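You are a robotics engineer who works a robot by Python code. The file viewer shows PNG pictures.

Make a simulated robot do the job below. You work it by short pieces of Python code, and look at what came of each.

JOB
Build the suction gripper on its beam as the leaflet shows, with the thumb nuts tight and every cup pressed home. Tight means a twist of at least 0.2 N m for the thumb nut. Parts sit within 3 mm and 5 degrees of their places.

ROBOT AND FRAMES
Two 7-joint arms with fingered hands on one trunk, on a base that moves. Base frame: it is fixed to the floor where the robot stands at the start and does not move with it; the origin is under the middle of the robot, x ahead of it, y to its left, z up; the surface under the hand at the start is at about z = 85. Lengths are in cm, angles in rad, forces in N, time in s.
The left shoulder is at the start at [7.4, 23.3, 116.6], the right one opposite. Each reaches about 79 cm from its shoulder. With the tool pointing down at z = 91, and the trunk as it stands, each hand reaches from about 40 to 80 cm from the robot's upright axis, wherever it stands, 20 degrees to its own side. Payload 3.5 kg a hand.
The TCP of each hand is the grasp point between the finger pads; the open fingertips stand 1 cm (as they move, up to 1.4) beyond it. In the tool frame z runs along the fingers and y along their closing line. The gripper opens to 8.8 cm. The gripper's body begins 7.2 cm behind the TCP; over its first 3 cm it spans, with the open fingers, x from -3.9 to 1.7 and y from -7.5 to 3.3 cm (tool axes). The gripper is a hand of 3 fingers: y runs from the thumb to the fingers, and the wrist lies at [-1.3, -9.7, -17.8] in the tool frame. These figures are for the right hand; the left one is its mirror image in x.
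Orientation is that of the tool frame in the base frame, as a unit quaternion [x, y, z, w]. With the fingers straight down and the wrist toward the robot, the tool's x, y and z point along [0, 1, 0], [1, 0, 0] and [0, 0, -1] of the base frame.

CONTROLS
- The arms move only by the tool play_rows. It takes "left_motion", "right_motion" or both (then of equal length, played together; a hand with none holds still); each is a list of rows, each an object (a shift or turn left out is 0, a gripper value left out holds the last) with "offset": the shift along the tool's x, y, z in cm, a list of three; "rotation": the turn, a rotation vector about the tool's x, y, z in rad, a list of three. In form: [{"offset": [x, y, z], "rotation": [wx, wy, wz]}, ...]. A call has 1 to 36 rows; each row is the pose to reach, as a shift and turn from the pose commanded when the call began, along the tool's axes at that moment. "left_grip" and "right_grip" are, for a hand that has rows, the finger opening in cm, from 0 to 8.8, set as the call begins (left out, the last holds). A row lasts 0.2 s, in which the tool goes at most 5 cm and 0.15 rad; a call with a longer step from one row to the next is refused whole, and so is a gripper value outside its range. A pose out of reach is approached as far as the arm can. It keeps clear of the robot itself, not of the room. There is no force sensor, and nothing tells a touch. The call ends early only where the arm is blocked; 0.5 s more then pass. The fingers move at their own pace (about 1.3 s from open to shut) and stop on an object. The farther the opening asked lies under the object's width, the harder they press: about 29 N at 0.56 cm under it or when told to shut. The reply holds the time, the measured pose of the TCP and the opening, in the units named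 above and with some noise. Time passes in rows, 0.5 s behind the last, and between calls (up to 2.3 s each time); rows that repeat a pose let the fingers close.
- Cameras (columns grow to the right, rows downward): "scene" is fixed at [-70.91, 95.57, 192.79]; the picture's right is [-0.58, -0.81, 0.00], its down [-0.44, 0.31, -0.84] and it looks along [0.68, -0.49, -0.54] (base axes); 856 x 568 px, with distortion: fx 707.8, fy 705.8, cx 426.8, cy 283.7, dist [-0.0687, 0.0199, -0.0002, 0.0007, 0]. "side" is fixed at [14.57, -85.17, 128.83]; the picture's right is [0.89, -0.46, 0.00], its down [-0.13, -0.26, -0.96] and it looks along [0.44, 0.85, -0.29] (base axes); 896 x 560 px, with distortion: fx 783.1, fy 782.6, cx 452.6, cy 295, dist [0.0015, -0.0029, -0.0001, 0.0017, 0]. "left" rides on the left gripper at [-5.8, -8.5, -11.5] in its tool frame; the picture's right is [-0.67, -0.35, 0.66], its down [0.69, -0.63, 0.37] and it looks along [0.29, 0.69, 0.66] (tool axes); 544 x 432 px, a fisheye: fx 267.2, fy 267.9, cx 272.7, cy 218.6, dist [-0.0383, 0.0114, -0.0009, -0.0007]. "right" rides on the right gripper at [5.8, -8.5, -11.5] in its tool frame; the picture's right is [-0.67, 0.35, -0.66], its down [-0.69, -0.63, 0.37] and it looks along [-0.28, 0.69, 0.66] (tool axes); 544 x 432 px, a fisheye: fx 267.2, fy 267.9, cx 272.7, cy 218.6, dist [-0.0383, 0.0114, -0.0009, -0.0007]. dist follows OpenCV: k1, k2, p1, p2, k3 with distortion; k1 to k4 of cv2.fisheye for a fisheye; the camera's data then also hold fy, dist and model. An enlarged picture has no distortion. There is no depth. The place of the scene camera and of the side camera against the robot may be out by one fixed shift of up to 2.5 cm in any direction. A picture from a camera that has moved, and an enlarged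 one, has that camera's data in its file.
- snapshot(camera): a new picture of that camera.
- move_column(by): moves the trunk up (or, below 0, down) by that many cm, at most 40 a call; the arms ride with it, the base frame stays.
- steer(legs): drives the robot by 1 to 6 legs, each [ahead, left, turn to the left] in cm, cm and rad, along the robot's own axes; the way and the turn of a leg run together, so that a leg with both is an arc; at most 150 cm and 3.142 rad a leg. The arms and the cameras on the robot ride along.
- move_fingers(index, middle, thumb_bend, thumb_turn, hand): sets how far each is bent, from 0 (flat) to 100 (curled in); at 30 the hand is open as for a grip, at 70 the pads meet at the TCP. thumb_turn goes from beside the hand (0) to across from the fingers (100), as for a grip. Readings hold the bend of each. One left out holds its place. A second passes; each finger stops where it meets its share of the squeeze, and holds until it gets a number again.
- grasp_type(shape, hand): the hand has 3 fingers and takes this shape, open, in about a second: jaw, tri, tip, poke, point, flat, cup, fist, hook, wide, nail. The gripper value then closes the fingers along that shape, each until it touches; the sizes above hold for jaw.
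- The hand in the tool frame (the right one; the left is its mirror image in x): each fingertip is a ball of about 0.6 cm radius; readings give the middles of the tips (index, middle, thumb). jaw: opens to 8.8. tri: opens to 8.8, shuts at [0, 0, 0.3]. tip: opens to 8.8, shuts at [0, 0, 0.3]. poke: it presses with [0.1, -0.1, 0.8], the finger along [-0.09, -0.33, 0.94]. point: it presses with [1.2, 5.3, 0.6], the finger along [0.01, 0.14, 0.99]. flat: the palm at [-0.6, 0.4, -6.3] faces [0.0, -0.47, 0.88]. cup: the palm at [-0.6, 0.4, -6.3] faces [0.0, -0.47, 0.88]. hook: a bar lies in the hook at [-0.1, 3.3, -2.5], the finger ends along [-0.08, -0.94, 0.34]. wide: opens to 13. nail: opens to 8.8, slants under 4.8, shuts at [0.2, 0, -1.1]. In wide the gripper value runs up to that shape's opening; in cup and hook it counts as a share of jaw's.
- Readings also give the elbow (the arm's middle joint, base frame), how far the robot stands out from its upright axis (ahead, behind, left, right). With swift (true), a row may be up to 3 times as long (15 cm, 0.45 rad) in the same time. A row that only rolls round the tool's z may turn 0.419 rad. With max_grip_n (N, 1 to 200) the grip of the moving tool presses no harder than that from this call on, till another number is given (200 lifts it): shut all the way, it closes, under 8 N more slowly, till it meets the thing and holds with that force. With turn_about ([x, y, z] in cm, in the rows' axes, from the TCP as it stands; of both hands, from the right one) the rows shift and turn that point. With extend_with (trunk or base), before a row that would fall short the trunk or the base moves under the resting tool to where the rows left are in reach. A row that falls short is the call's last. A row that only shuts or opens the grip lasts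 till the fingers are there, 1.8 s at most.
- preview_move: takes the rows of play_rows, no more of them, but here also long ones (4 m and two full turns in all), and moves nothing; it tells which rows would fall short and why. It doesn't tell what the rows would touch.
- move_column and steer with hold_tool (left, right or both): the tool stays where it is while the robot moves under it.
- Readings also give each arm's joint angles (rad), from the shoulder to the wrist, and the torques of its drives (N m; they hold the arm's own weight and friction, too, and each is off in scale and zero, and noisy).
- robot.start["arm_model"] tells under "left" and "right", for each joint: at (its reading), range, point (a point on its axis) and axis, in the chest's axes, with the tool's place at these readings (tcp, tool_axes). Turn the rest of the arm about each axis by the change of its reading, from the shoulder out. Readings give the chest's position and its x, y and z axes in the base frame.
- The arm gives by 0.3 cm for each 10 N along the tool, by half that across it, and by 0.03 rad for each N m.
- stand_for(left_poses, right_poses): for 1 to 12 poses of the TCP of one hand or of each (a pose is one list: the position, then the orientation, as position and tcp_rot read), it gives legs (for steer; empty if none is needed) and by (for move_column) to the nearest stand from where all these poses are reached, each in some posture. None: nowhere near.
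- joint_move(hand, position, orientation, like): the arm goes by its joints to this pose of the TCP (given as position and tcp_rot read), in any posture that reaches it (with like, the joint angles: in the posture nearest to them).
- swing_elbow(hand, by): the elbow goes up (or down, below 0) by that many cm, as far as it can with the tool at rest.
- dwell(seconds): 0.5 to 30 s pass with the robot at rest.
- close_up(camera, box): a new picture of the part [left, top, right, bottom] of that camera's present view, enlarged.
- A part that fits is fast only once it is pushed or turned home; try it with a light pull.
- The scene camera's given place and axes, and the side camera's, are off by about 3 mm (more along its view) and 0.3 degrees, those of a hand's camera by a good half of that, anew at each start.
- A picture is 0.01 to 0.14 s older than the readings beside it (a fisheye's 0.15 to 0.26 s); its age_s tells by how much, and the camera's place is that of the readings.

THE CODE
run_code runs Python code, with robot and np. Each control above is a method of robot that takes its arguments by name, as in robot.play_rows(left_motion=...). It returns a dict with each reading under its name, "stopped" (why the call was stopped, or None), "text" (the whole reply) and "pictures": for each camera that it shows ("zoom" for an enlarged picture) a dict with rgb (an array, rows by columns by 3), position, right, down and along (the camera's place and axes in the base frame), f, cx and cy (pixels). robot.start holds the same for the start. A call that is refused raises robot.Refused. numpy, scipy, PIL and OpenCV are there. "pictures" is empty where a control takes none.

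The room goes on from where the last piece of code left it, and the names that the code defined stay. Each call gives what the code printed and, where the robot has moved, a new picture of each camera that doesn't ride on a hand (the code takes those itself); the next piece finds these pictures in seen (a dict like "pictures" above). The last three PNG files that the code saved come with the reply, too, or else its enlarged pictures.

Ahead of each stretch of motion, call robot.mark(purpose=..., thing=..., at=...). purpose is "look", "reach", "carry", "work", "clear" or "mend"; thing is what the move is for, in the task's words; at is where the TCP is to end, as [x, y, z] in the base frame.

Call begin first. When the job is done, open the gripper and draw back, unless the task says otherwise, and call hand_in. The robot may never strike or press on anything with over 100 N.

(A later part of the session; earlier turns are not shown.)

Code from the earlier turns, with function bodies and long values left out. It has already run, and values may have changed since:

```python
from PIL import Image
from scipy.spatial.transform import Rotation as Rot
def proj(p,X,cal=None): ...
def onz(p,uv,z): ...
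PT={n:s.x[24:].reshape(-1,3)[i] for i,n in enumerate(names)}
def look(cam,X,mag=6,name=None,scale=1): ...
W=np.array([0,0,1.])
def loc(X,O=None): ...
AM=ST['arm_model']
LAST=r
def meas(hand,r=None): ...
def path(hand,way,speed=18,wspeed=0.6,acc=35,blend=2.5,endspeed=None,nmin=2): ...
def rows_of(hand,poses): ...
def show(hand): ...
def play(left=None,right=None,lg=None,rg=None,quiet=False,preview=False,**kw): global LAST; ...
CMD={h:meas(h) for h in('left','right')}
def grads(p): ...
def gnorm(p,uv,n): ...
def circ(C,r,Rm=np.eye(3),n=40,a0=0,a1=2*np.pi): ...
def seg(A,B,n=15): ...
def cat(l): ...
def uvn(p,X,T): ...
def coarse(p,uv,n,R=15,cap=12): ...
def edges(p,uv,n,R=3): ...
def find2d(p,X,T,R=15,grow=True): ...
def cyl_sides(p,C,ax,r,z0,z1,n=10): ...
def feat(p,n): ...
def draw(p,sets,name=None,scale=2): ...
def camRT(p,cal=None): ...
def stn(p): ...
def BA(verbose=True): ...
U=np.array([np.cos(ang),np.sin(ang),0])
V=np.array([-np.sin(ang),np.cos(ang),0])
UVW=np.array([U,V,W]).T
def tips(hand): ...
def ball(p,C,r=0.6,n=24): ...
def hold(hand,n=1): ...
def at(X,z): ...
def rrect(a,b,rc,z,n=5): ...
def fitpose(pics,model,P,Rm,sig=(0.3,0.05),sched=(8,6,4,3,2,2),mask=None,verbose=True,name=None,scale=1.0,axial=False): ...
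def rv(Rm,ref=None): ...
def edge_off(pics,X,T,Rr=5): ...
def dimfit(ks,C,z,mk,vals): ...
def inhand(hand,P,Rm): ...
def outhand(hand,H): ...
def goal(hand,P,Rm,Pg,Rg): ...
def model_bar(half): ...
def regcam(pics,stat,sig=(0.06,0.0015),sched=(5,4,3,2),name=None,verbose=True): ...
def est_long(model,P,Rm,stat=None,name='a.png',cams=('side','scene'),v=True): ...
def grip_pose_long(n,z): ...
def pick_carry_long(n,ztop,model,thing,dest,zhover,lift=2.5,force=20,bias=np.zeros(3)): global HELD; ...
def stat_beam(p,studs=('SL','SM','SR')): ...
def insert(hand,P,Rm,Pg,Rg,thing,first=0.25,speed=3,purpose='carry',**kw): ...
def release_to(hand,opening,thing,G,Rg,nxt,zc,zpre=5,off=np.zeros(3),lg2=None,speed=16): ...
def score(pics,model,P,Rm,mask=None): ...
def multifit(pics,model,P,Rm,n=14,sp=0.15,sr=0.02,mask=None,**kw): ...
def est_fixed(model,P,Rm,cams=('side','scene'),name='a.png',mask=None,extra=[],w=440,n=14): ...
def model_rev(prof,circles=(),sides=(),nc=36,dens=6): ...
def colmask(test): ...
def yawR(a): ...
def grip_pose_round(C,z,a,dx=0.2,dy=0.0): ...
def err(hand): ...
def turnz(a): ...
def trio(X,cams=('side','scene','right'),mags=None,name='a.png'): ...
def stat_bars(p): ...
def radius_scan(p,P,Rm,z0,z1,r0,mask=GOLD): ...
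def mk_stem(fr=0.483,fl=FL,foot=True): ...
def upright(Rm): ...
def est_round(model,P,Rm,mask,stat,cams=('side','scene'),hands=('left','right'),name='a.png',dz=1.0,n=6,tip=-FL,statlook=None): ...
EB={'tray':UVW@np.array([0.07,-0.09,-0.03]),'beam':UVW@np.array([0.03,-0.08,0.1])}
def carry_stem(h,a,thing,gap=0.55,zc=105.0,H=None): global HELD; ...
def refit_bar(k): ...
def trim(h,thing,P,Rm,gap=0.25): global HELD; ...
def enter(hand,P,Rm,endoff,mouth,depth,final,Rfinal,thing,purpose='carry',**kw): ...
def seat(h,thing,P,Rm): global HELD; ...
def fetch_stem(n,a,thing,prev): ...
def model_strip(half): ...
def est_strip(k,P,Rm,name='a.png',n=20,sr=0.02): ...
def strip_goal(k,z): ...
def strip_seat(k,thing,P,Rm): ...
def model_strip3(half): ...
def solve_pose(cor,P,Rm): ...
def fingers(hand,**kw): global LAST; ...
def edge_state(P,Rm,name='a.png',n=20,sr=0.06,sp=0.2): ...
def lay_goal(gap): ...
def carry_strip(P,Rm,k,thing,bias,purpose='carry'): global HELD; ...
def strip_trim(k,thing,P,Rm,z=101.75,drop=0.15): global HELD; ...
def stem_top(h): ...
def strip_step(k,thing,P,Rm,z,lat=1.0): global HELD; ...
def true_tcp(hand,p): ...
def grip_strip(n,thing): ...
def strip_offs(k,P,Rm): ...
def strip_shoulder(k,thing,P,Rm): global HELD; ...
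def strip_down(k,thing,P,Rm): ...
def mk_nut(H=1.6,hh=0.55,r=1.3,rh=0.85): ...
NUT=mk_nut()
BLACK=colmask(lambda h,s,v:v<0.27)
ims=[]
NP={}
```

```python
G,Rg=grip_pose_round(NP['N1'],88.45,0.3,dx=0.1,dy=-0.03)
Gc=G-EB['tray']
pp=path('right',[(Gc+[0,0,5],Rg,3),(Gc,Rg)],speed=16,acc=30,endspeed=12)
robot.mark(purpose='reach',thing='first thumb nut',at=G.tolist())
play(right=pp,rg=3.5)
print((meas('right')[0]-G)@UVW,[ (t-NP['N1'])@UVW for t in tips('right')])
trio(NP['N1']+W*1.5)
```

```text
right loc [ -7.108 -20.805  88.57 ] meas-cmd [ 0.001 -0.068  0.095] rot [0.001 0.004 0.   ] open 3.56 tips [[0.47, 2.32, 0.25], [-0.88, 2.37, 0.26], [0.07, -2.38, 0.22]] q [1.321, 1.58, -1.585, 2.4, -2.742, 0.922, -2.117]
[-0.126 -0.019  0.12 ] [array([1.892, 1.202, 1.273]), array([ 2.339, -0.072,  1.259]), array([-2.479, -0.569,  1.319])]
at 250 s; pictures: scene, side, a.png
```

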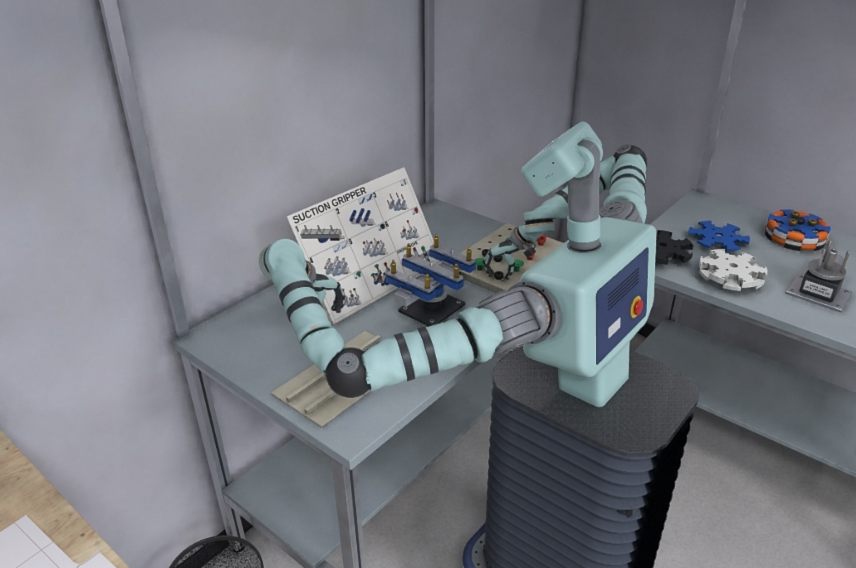

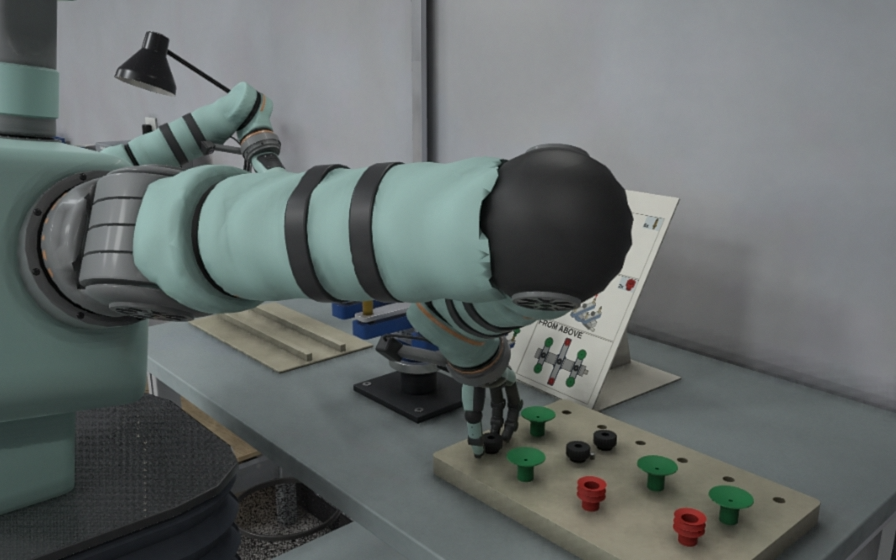

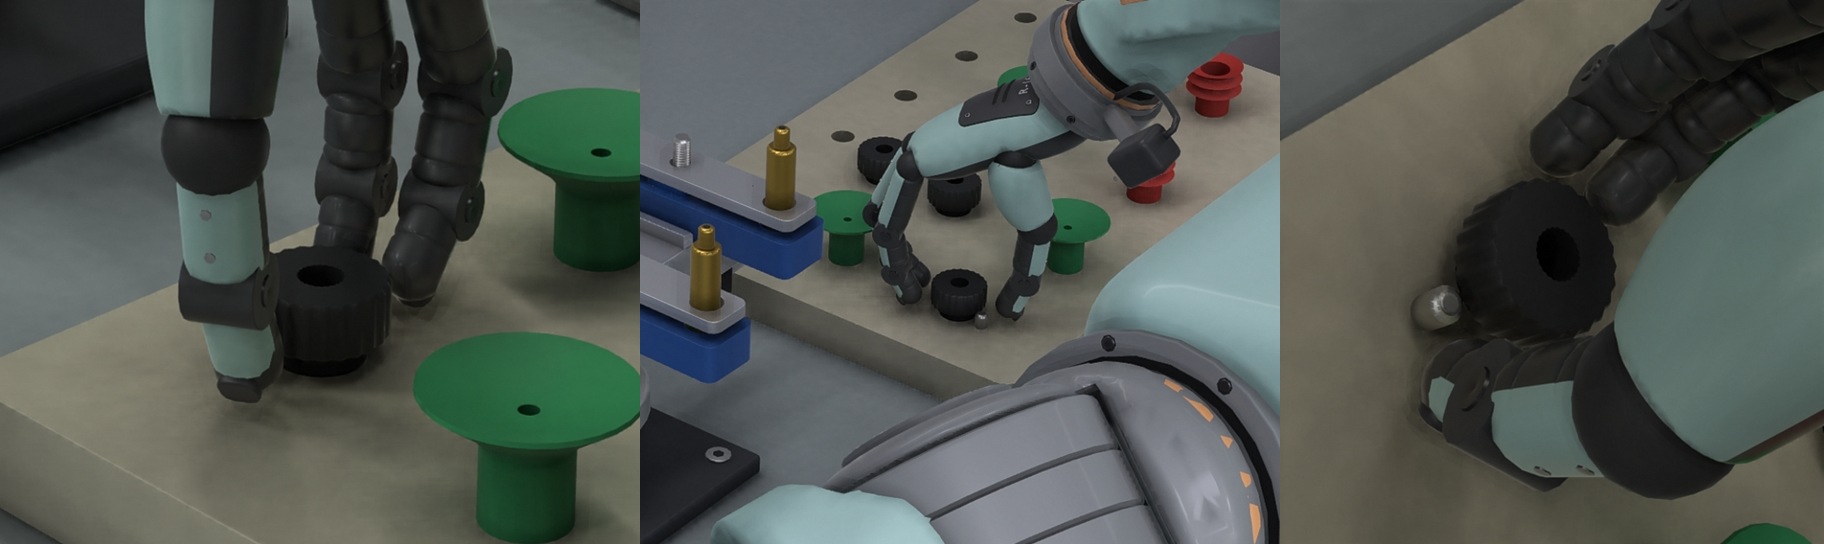

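```python
EB['tray']=0.5*EB['tray']+0.5*err('right')
c,Rc=CMD['right']
robot.mark(purpose='reach',thing='first thumb nut',at=G.tolist())
play(right=[(c+0.1*U-0.12*W,Rc)]*4,rg=1.8,max_grip_n=12)
print([ (t-NP['N1'])@UVW for t in tips('right')])
P,Rm=est_fixed(NUT,NP['N1'],UVW,mask=BLACK,extra=[],n=4)
HELD=inhand('right',P,Rm); print(HELD[0])
```

```text
right loc [ -7.064 -20.951  88.39 ] meas-cmd [-0.055 -0.214  0.035] rot [0.001 0.004 0.   ] open 2.08 tips [[0.51, 1.48, 0.33], [-0.87, 1.53, 0.27], [0.04, -1.6, 0.22]] q [1.319, 1.578, -1.585, 2.395, -2.74, 0.918, -2.117]
[array([1.122, 0.846, 1.016]), array([ 1.578, -0.457,  1.072]), array([-1.681, -0.513,  1.136])]
  fit inliers [('side', 51, 112), ('scene', 90, 110)] sd [0.021 0.022 0.011 0.012 0.014 0.05 ]
 fixed [ -6.944 -20.889  87.041] [0.018 0.009 0.   ]
[0.021 0.138 1.348]
at 251 s; pictures: scene, side, a.png
```

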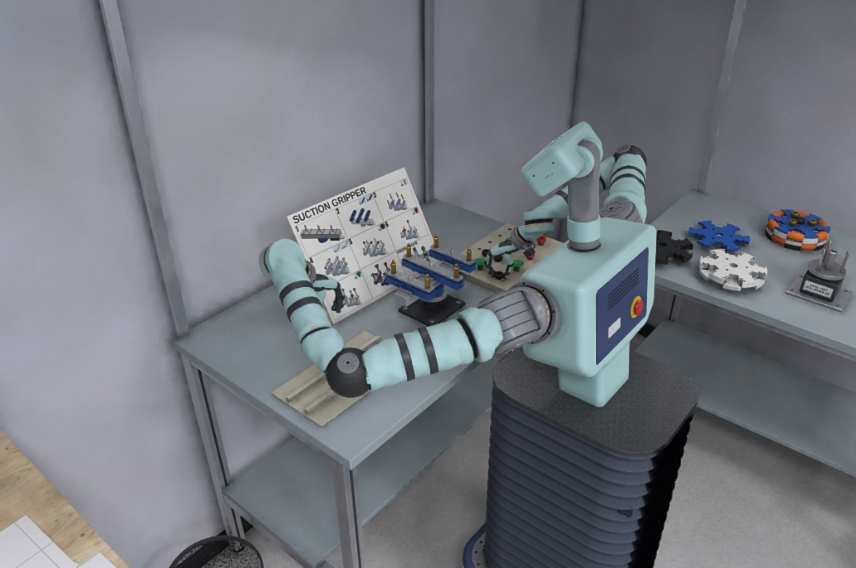

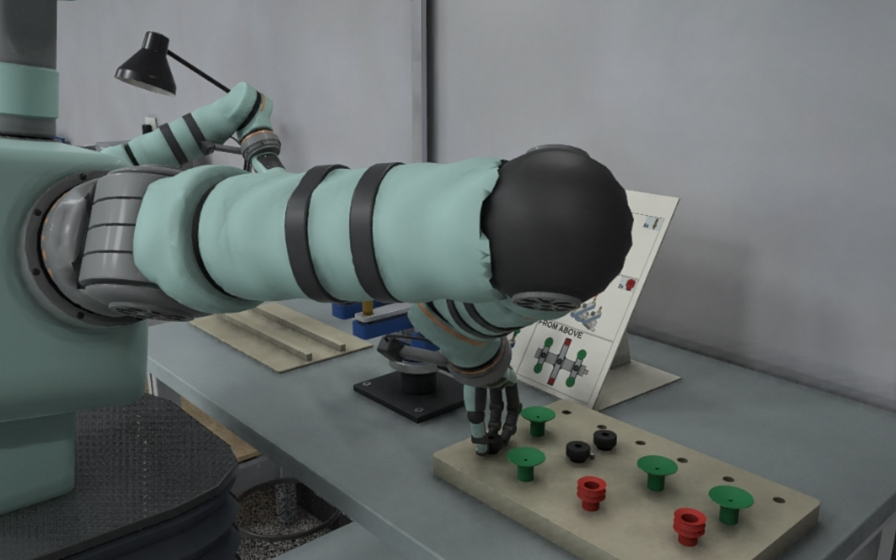

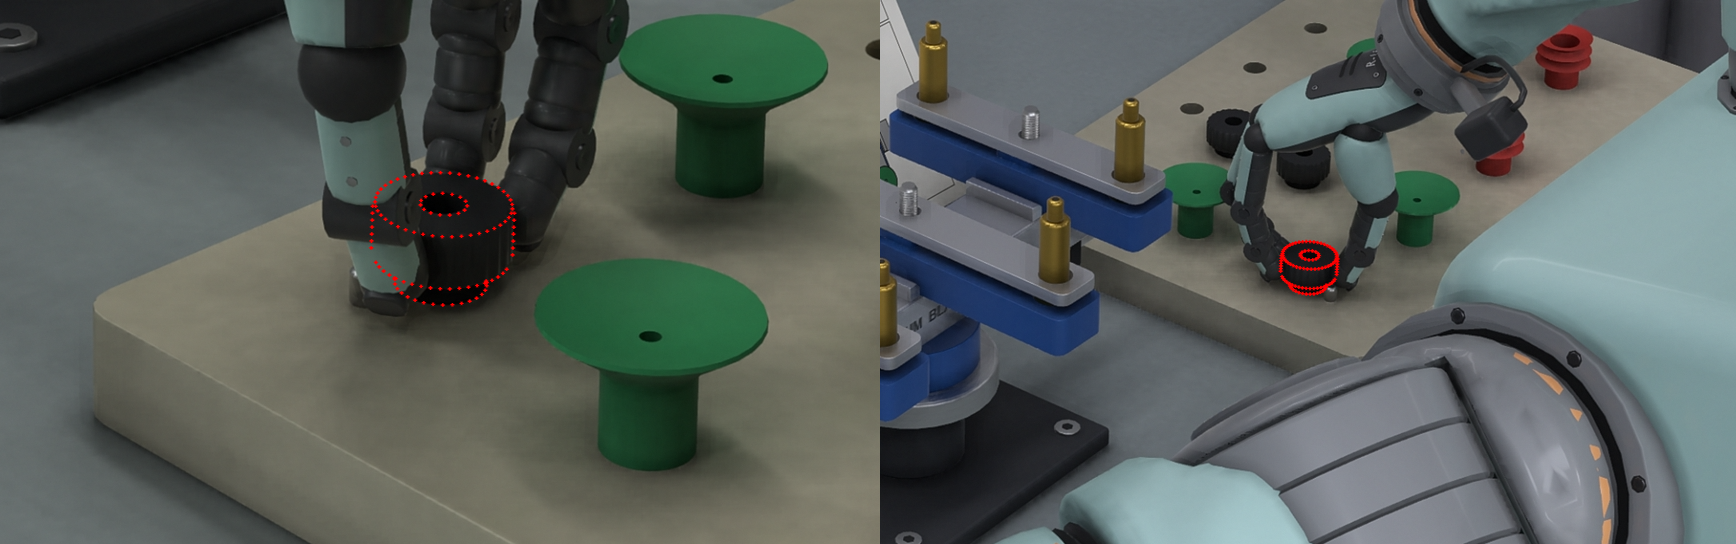

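```python
HN=np.array([-0.08,0.03,1.35])
def est_nut(P,Rm,n=8,name='a.png',cams=('side','scene'),sig=(0.3,0.04),show=('left',)):
    fx=[look(c,P+W*.8,6) for c in cams]
    P1,R1=multifit(fx,NUT,P,Rm,mask=BLACK,n=n,sp=0.1,sr=0.015,sig=sig)
    P1,R1=fitpose(fx,NUT,P1,R1,mask=BLACK,sched=(3,2,2),sig=sig); print(' nut',loc(P1),'tilt',R1[:,2]@UVW[:,:2])
    ims=[]
    for p in fx+[look(c,P+W*.8,6 if c=='left' else 4) for c in show]:
        s={'side':1.3,'scene':2.2}.get(p['cam'],1.3)
        im=draw(p,[(proj(p,NUT(R1.T@(camRT(p)[1]-P1))[0]@R1.T+P1)[::3],(255,0,0))],None,s); c=im.shape[1]//2; m=im.shape[0]//2; ims.append(im[m-300:m+300,c-300:c+300])
    if name: Image.fromarray(np.hstack(ims)).save(name)
    return P1,R1
def carry_nut(k,a,thing,gap=0.5,zc=105.0):
    global HELD
    Rt=yawR(a); HELD=(HN.copy(),Rt.T@UVW)
    Pg=PT['S'+k]+[0,0,gap]-Rt@HELD[0]-EB['beam']; c=CMD['right'][0]
    pp=path('right',[(c+[0,0,3],CMD['right'][1],0.5),(at(c,zc),None,7),(at(Pg,zc),None,2.5),(Pg,Rt)],speed=16,acc=15,endspeed=15)
    r=play(right=pp,preview=True); assert 'every row' in r['text']
    robot.mark(purpose='carry',thing=thing,at=Pg.tolist())
    play(right=pp)
    P,Rm=est_nut(*outhand('right',HELD)); print(' nut - stud',(P-PT['S'+k])@UVW)
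    HELD=inhand('right',P,Rm); print(HELD[0]); return P,Rm
P,Rm=carry_nut('R',0.55,'first thumb nut')
```

```text
15 rows: every row is in reach
right fingertips at the last pose, as now bent (base frame): [[59.3, -1.3, 100.9], [60.4, -2.2, 100.9], [57.5, -4.0, 101.0]]
right loc [ -0.138  -8.291 101.32 ] meas-cmd [-0.014  0.086  0.175] rot [ 0.004  0.002 -0.   ] open 1.89 tips [[0.51, 1.38, 0.41], [-0.86, 1.49, 0.39], [0.0, -1.87, 0.2]] q [1.747, 1.265, -1.461, 2.154, -2.161, 1.08, -2.543]
  fit inliers [('side', 47, 115), ('scene', 87, 112)] sd [0.021 0.026 0.01  0.012 0.012 0.04 ]
 nut [-0.135 -8.387 99.823] tilt [ 0.044 -0.031]
 nut - stud [-0.136  0.111  0.381]
[-0.09  -0.049  1.497]
at 255 s; pictures: scene, side, a.png
```

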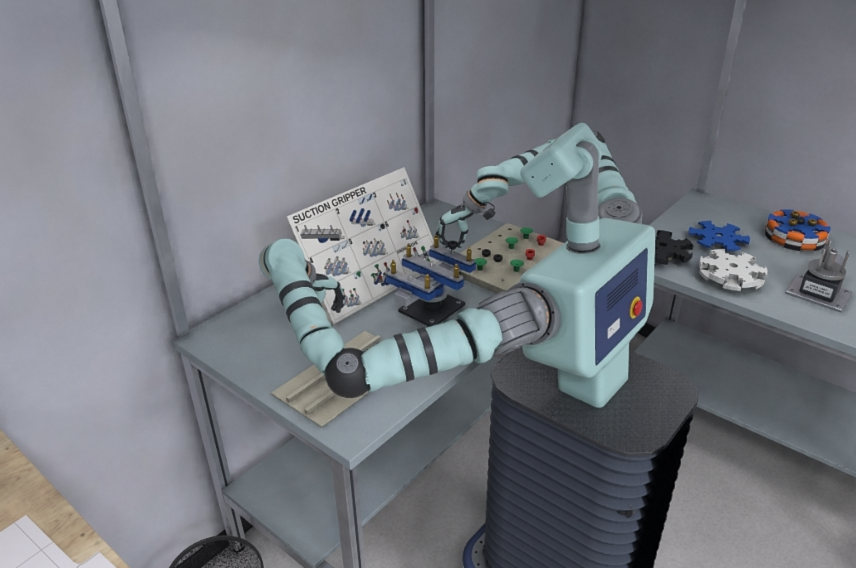

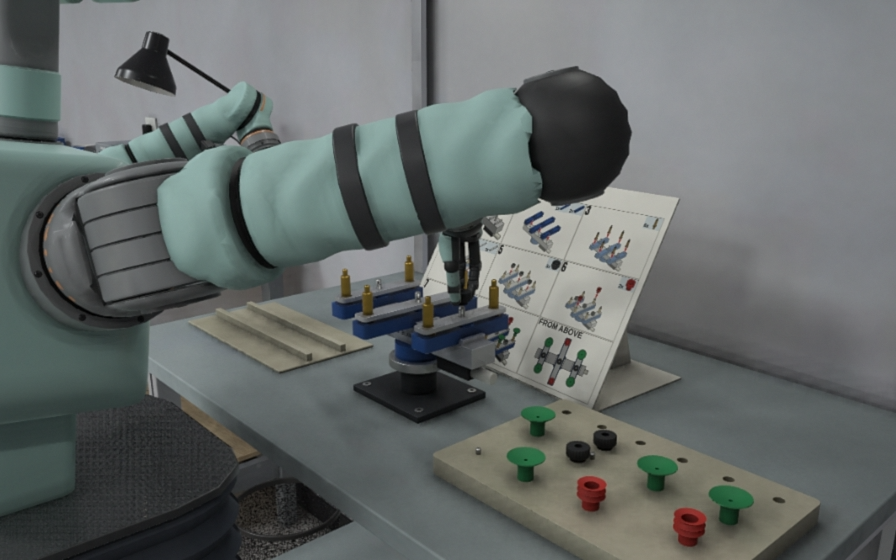

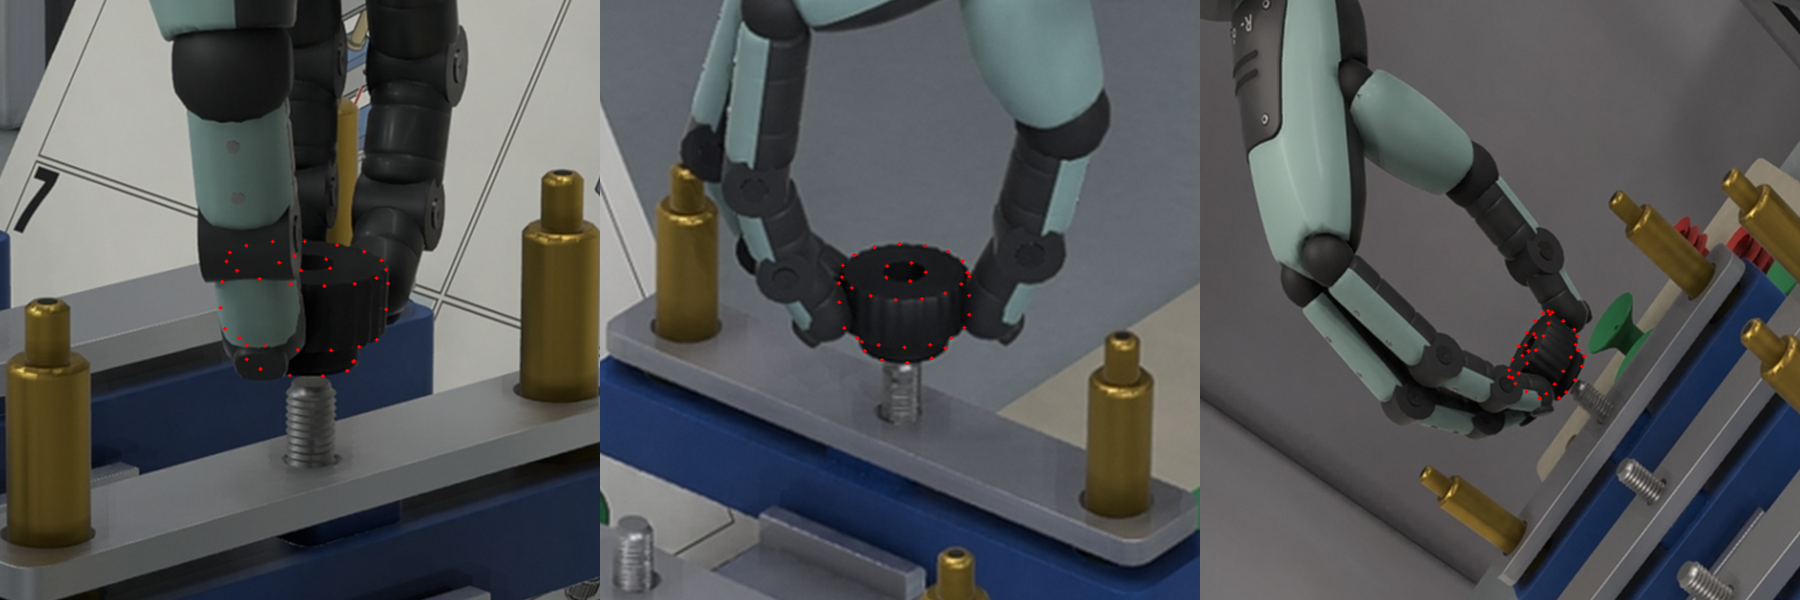

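```python
fx=[look(c,P+W*.8,6) for c in ('side','scene','left')]+[look('right',P+W*.8,6)]
ims=[]
for p in fx:
    P1,R1=fitpose([p],NUT,P,Rm,mask=BLACK,sched=(6,4,3,2,2),sig=(0.15,0.05)); print(p['cam'],loc(P1),R1[:,2]@UVW[:,:2])
    s={'side':2.2,'scene':3.5,'left':3.5,'right':1.6}[p['cam']]
    im=draw(p,[(proj(p,NUT(R1.T@(camRT(p)[1]-P1))[0]@R1.T+P1),(255,0,0))],None,s); im=(255*(im/255.)**0.6).astype(np.uint8); c=im.shape[1]//2; m=im.shape[0]//2; ims.append(im[m-280:m+280,c-240:c+240])
Image.fromarray(np.hstack(ims)).save('a.png')
```

```text
fit inliers [('side', 49, 115)] sd [0.071 0.126 0.044 0.013 0.013 0.05 ]
side [-0.11  -8.41  99.827] [ 0.045 -0.024]
  fit inliers [('scene', 94, 112)] sd [0.105 0.084 0.075 0.02  0.02  0.05 ]
scene [-0.141 -8.381 99.809] [ 0.051 -0.041]
  fit inliers [('left', 81, 114)] sd [0.057 0.134 0.038 0.016 0.019 0.05 ]
left [-0.086 -8.373 99.807] [ 0.037 -0.036]
  fit inliers [('right', 19, 97)] sd [0.063 0.035 0.072 0.019 0.019 0.05 ]
right [-0.164 -8.373 99.805] [ 0.042 -0.044]
at 255 s; pictures: a.png
```

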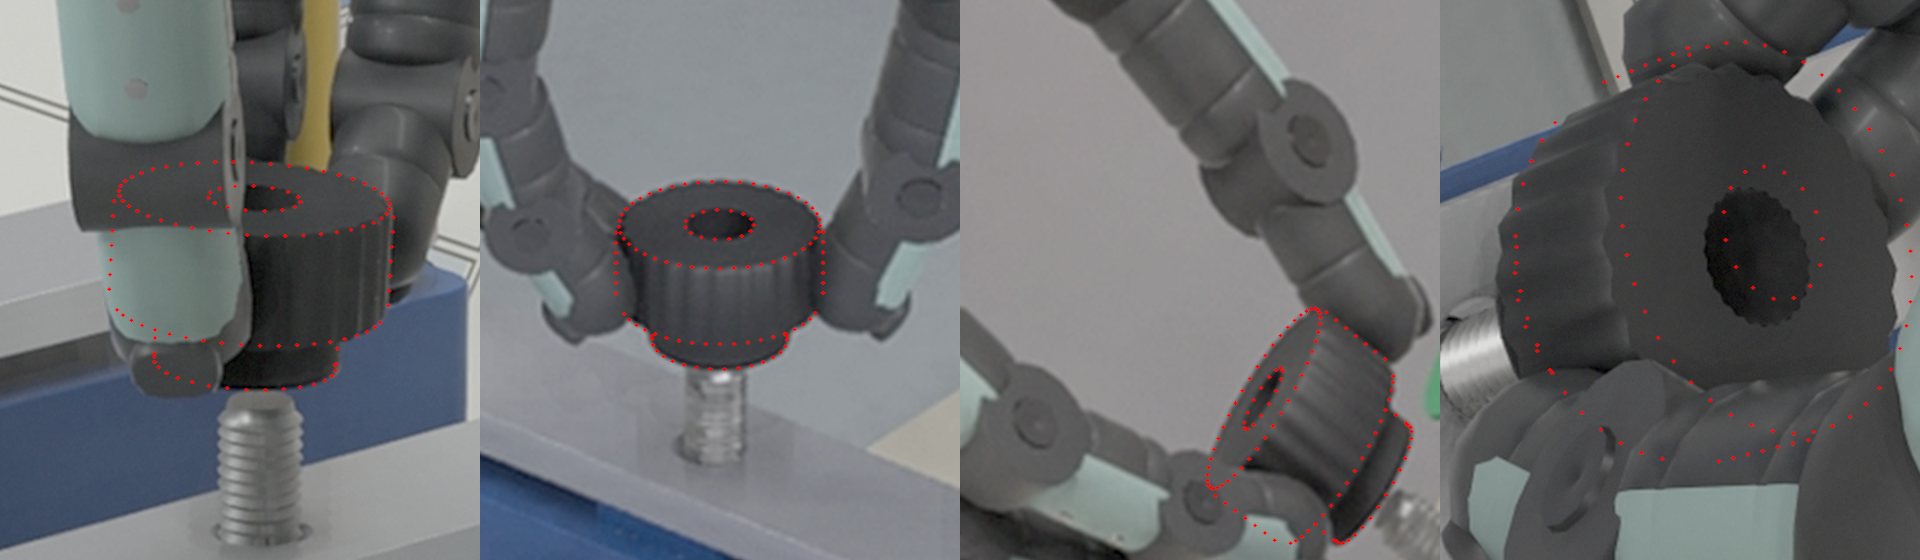

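```python
Rm=Rot.from_rotvec(np.cross(W,0.041*U-0.032*V)).as_matrix()@UVW
S=PT['SR']
insert('right',P,Rm,at(S,99.15),upright(Rm),'first thumb nut',first=0.3,speed=2)
HELD=(HELD[0],HELD[1])
P,Rm=est_nut(at(S,99.25),UVW); print((P-S)@UVW, inhand('right',P,Rm)[0],LAST['right_joint torques'])
```

```text
right loc [  0.094  -8.393 100.57 ] meas-cmd [0.136 0.052 0.099] rot [ 0.002  0.004 -0.003] open 1.99 tips [[0.45, 1.46, 0.32], [-0.88, 1.5, 0.36], [0.04, -1.61, 0.19]] q [1.751, 1.255, -1.482, 2.173, -2.25, 1.103, -2.512]
  fit inliers [('side', 44, 115), ('scene', 89, 112)] sd [0.02  0.024 0.009 0.012 0.012 0.04 ]
 nut [ 0.18  -8.591 99.446] tilt [ 0.028 -0.024]
[ 0.18  -0.093  0.004] [-0.163 -0.047  1.132] [8.64, 2.24, 3.39, -1.14, 0.18, 0.1, -0.05]
at 256 s; pictures: scene, side, a.png
```

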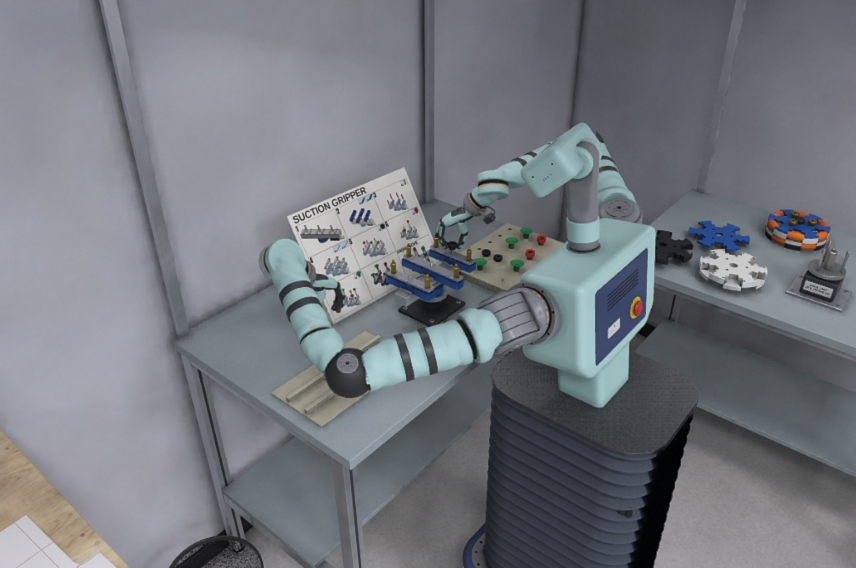

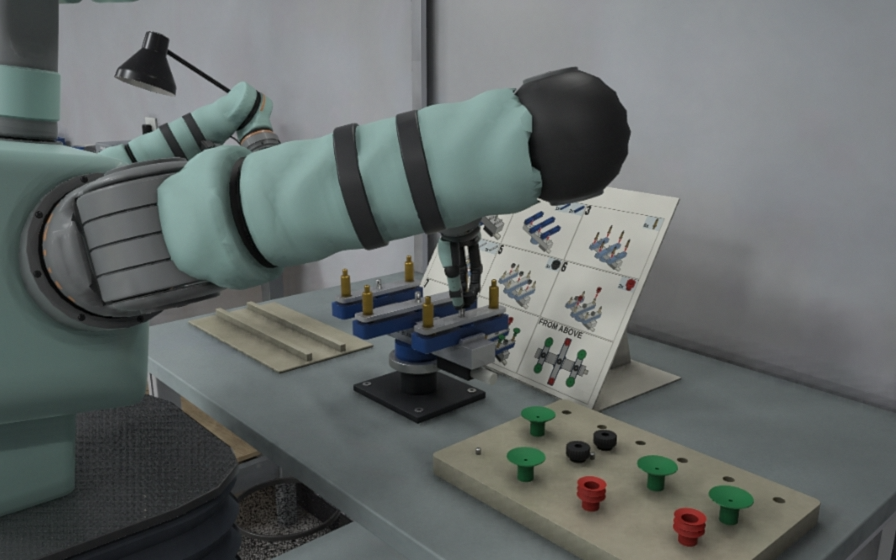

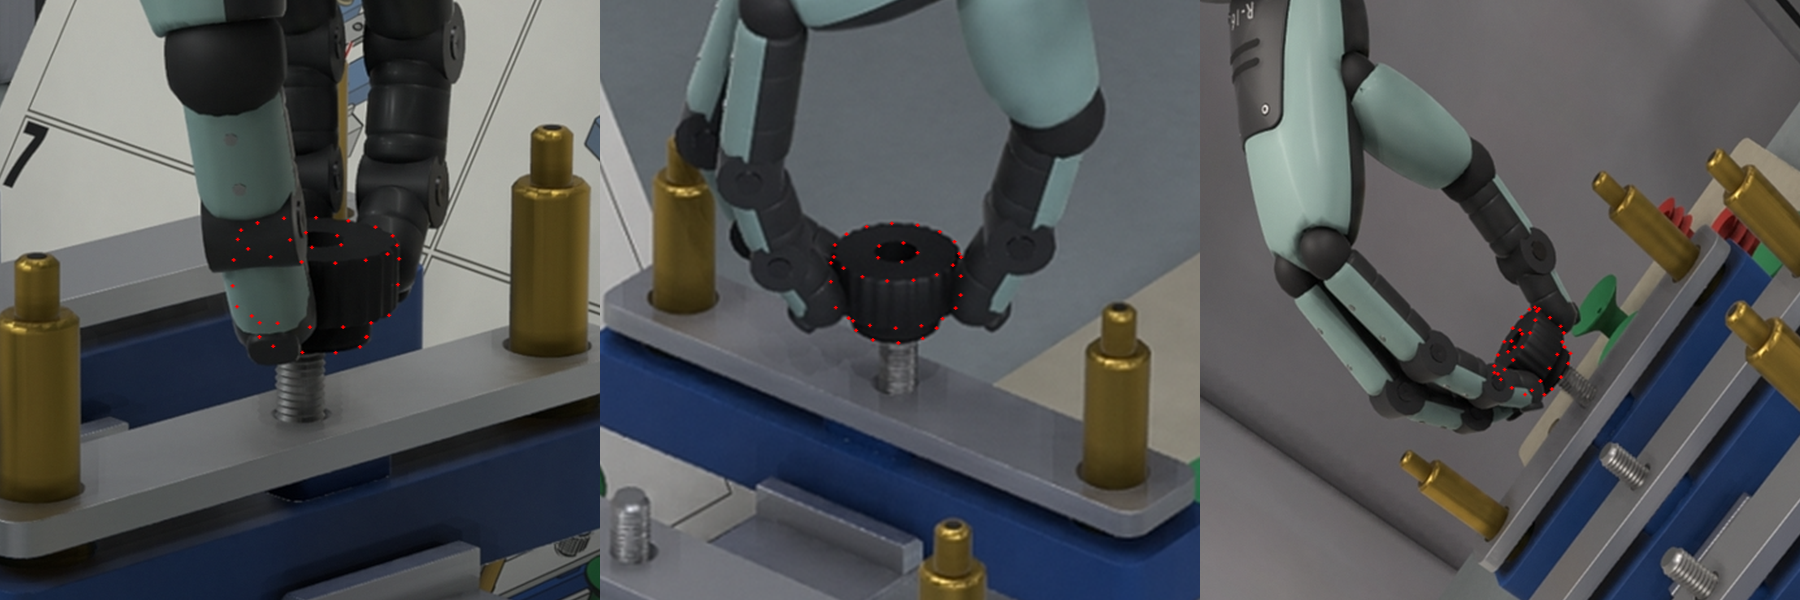

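```python
c,Rc=CMD['right']; d=(S-P); d[2]=0
robot.mark(purpose='carry',thing='first thumb nut',at=(c+d).tolist())
play(right=[(c+d*0.5+0.12*W,Rc),(c+d+0.12*W,Rc),(c+d,Rc)])
P,Rm=est_nut(at(S,99.35),UVW); print((P-S)@UVW, inhand('right',P,Rm)[0],LAST['right_joint torques'])
```

```text
right loc [  0.019  -8.363 100.49 ] meas-cmd [ 0.241 -0.01   0.019] rot [ 0.002  0.004 -0.003] open 1.9 tips [[0.45, 1.46, 0.32], [-0.98, 1.57, 0.32], [0.04, -1.61, 0.19]] q [1.749, 1.253, -1.482, 2.176, -2.257, 1.105, -2.505]
  fit inliers [('side', 45, 115), ('scene', 87, 109)] sd [0.019 0.022 0.009 0.012 0.013 0.04 ]
 nut [ 0.061 -8.527 99.141] tilt [ 0.    -0.009]
[ 0.061 -0.029 -0.301] [-0.101 -0.071  1.354] [10.56, 3.12, 5.52, -2.58, -0.34, -0.26, 0.0]
at 257 s; pictures: scene, side, a.png
```

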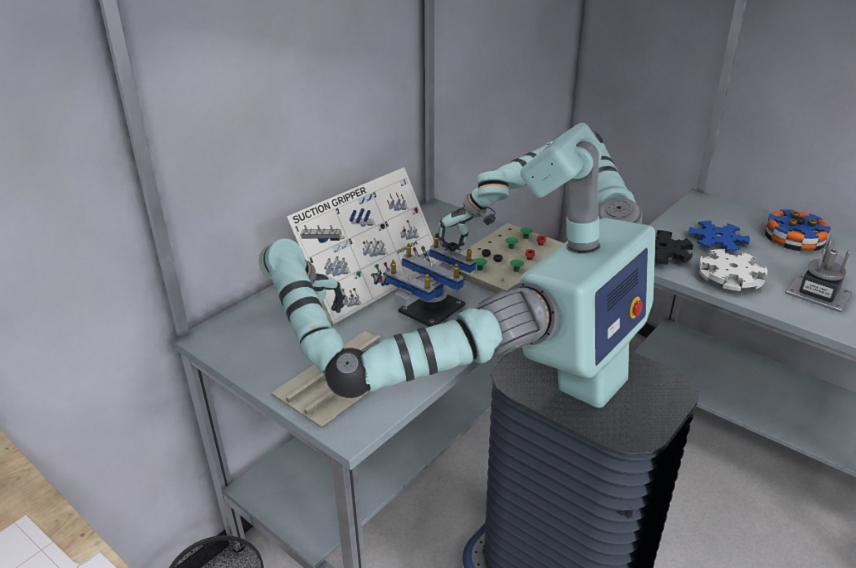

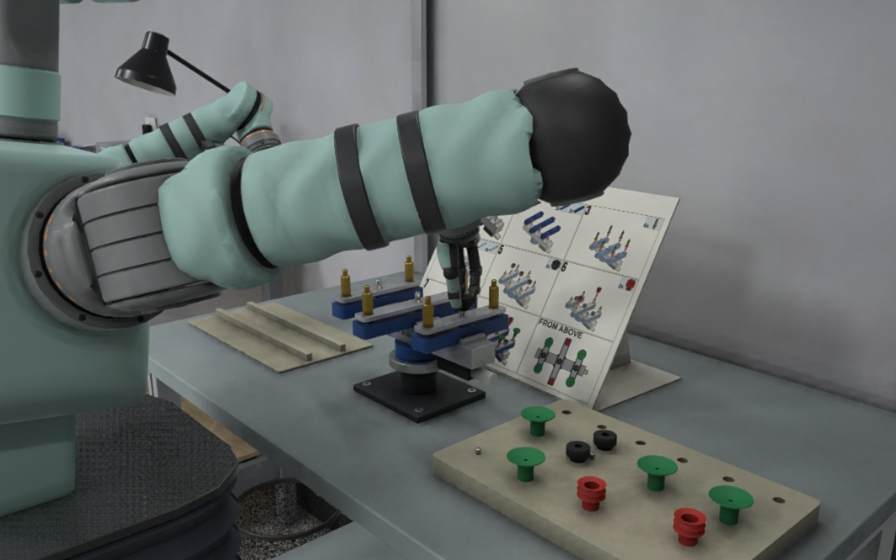

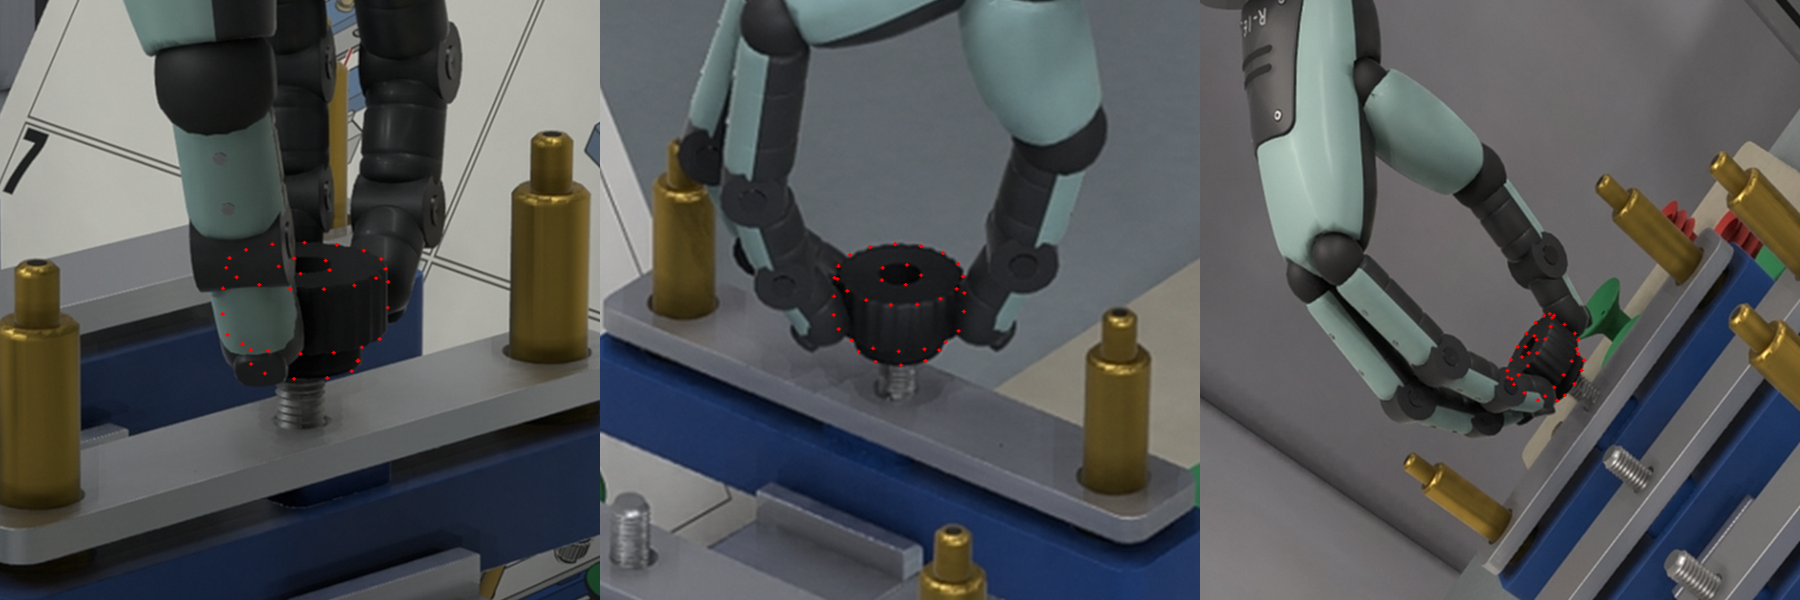

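```python
c,Rc=CMD['right']
robot.mark(purpose='carry',thing='first thumb nut',at=(c-0.45*W).tolist())
play(right=[(c-0.15*i*W,Rc) for i in (1,2,3)])
P,Rm=est_nut(at(S,98.9),UVW); print((P-S)@UVW, inhand('right',P,Rm)[0],LAST['right_joint torques'])
```

```text
right loc [ -0.091  -8.231 100.09 ] meas-cmd [0.131 0.122 0.069] rot [ 0.002  0.004 -0.003] open 1.9 tips [[0.62, 1.37, 0.32], [-0.94, 1.48, 0.31], [0.04, -1.53, 0.2]] q [1.738, 1.251, -1.487, 2.183, -2.272, 1.101, -2.492]
  fit inliers [('side', 45, 115), ('scene', 88, 109)] sd [0.022 0.024 0.009 0.012 0.013 0.04 ]
 nut [-0.011 -8.46  98.648] tilt [ 0.022 -0.019]
[-0.011  0.038 -0.794] [-0.172 -0.074  1.45 ] [10.42, 3.49, 5.83, -2.38, -0.34, -0.23, 0.0]
at 258 s; pictures: scene, side, a.png
```

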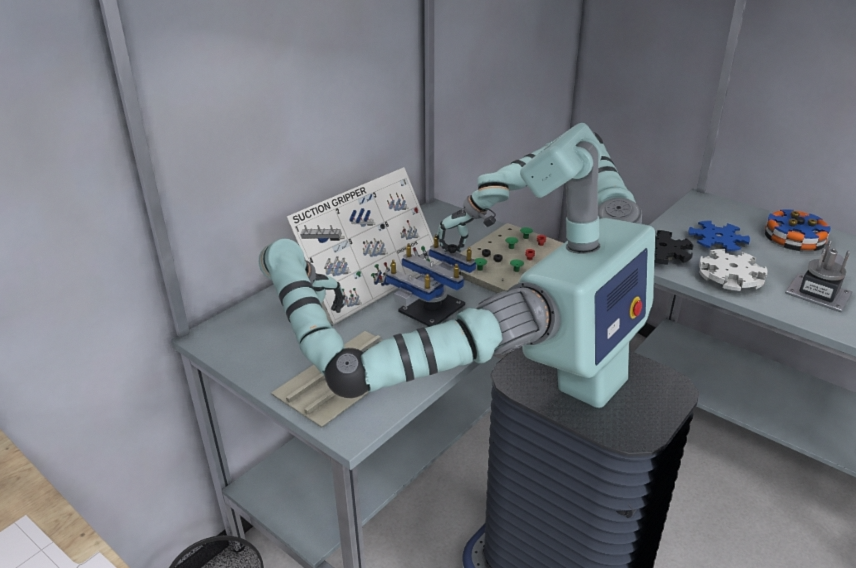

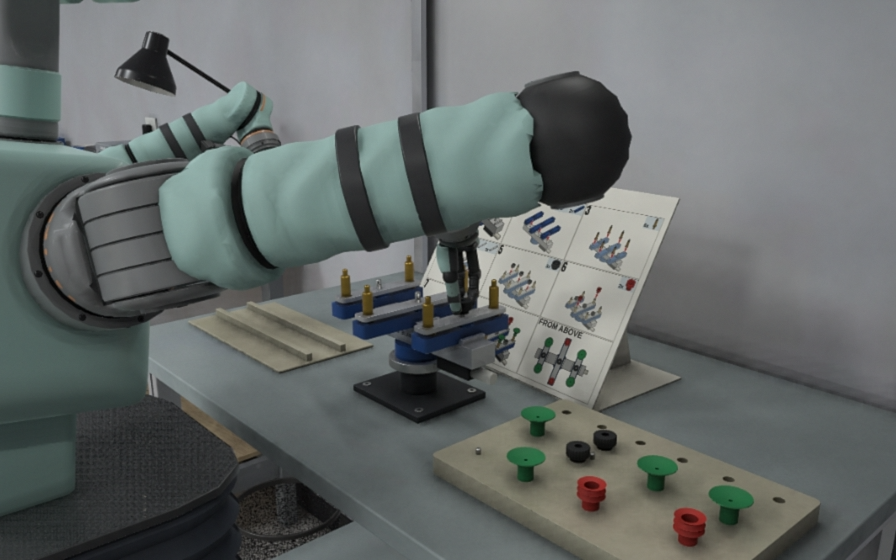

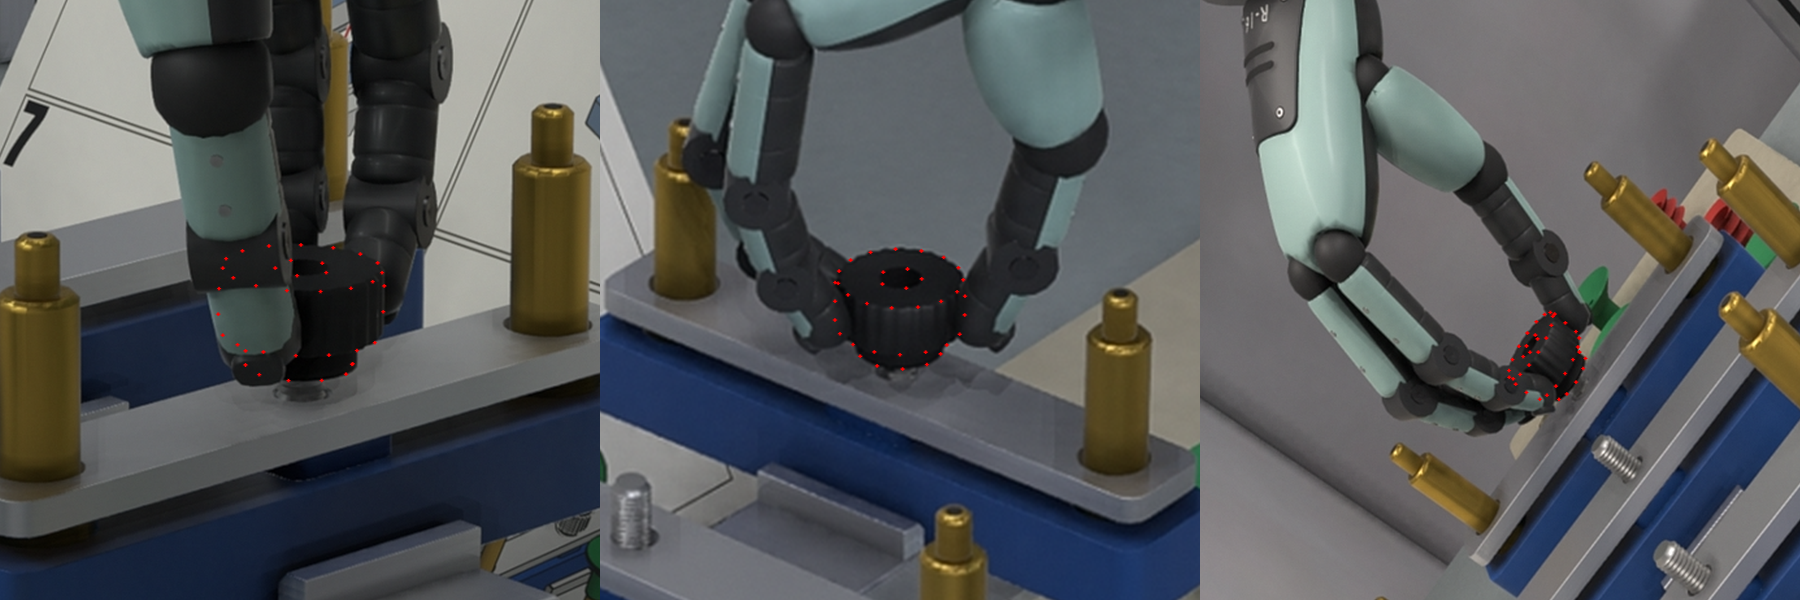

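```python
c,Rc=CMD['right']; d=0.05*U-0.05*V
robot.mark(purpose='carry',thing='first thumb nut',at=(c-0.5*W).tolist())
play(right=[(c+(d-0.5*W)*i/3,Rc) for i in (1,2,3)])
P,Rm=est_nut(at(S,98.4),UVW); print((P-S)@UVW, inhand('right',P,Rm)[0],LAST['right_joint torques'])
```

```text
right loc [-0.071 -8.236 99.77 ] meas-cmd [0.1   0.167 0.249] rot [0.002 0.001 0.002] open 1.93 tips [[0.46, 1.33, 0.32], [-0.94, 1.48, 0.31], [0.02, -1.67, 0.18]] q [1.733, 1.243, -1.489, 2.176, -2.281, 1.098, -2.487]
  fit inliers [('side', 44, 114), ('scene', 90, 111)] sd [0.022 0.022 0.009 0.011 0.013 0.04 ]
 nut [-0.019 -8.447 98.644] tilt [ 0.024 -0.022]
[-0.02   0.051 -0.799] [-0.155 -0.087  1.133] [8.54, 1.9, 3.6, -2.16, 0.03, 0.03, -0.02]
at 259 s; pictures: scene, side, a.png
```

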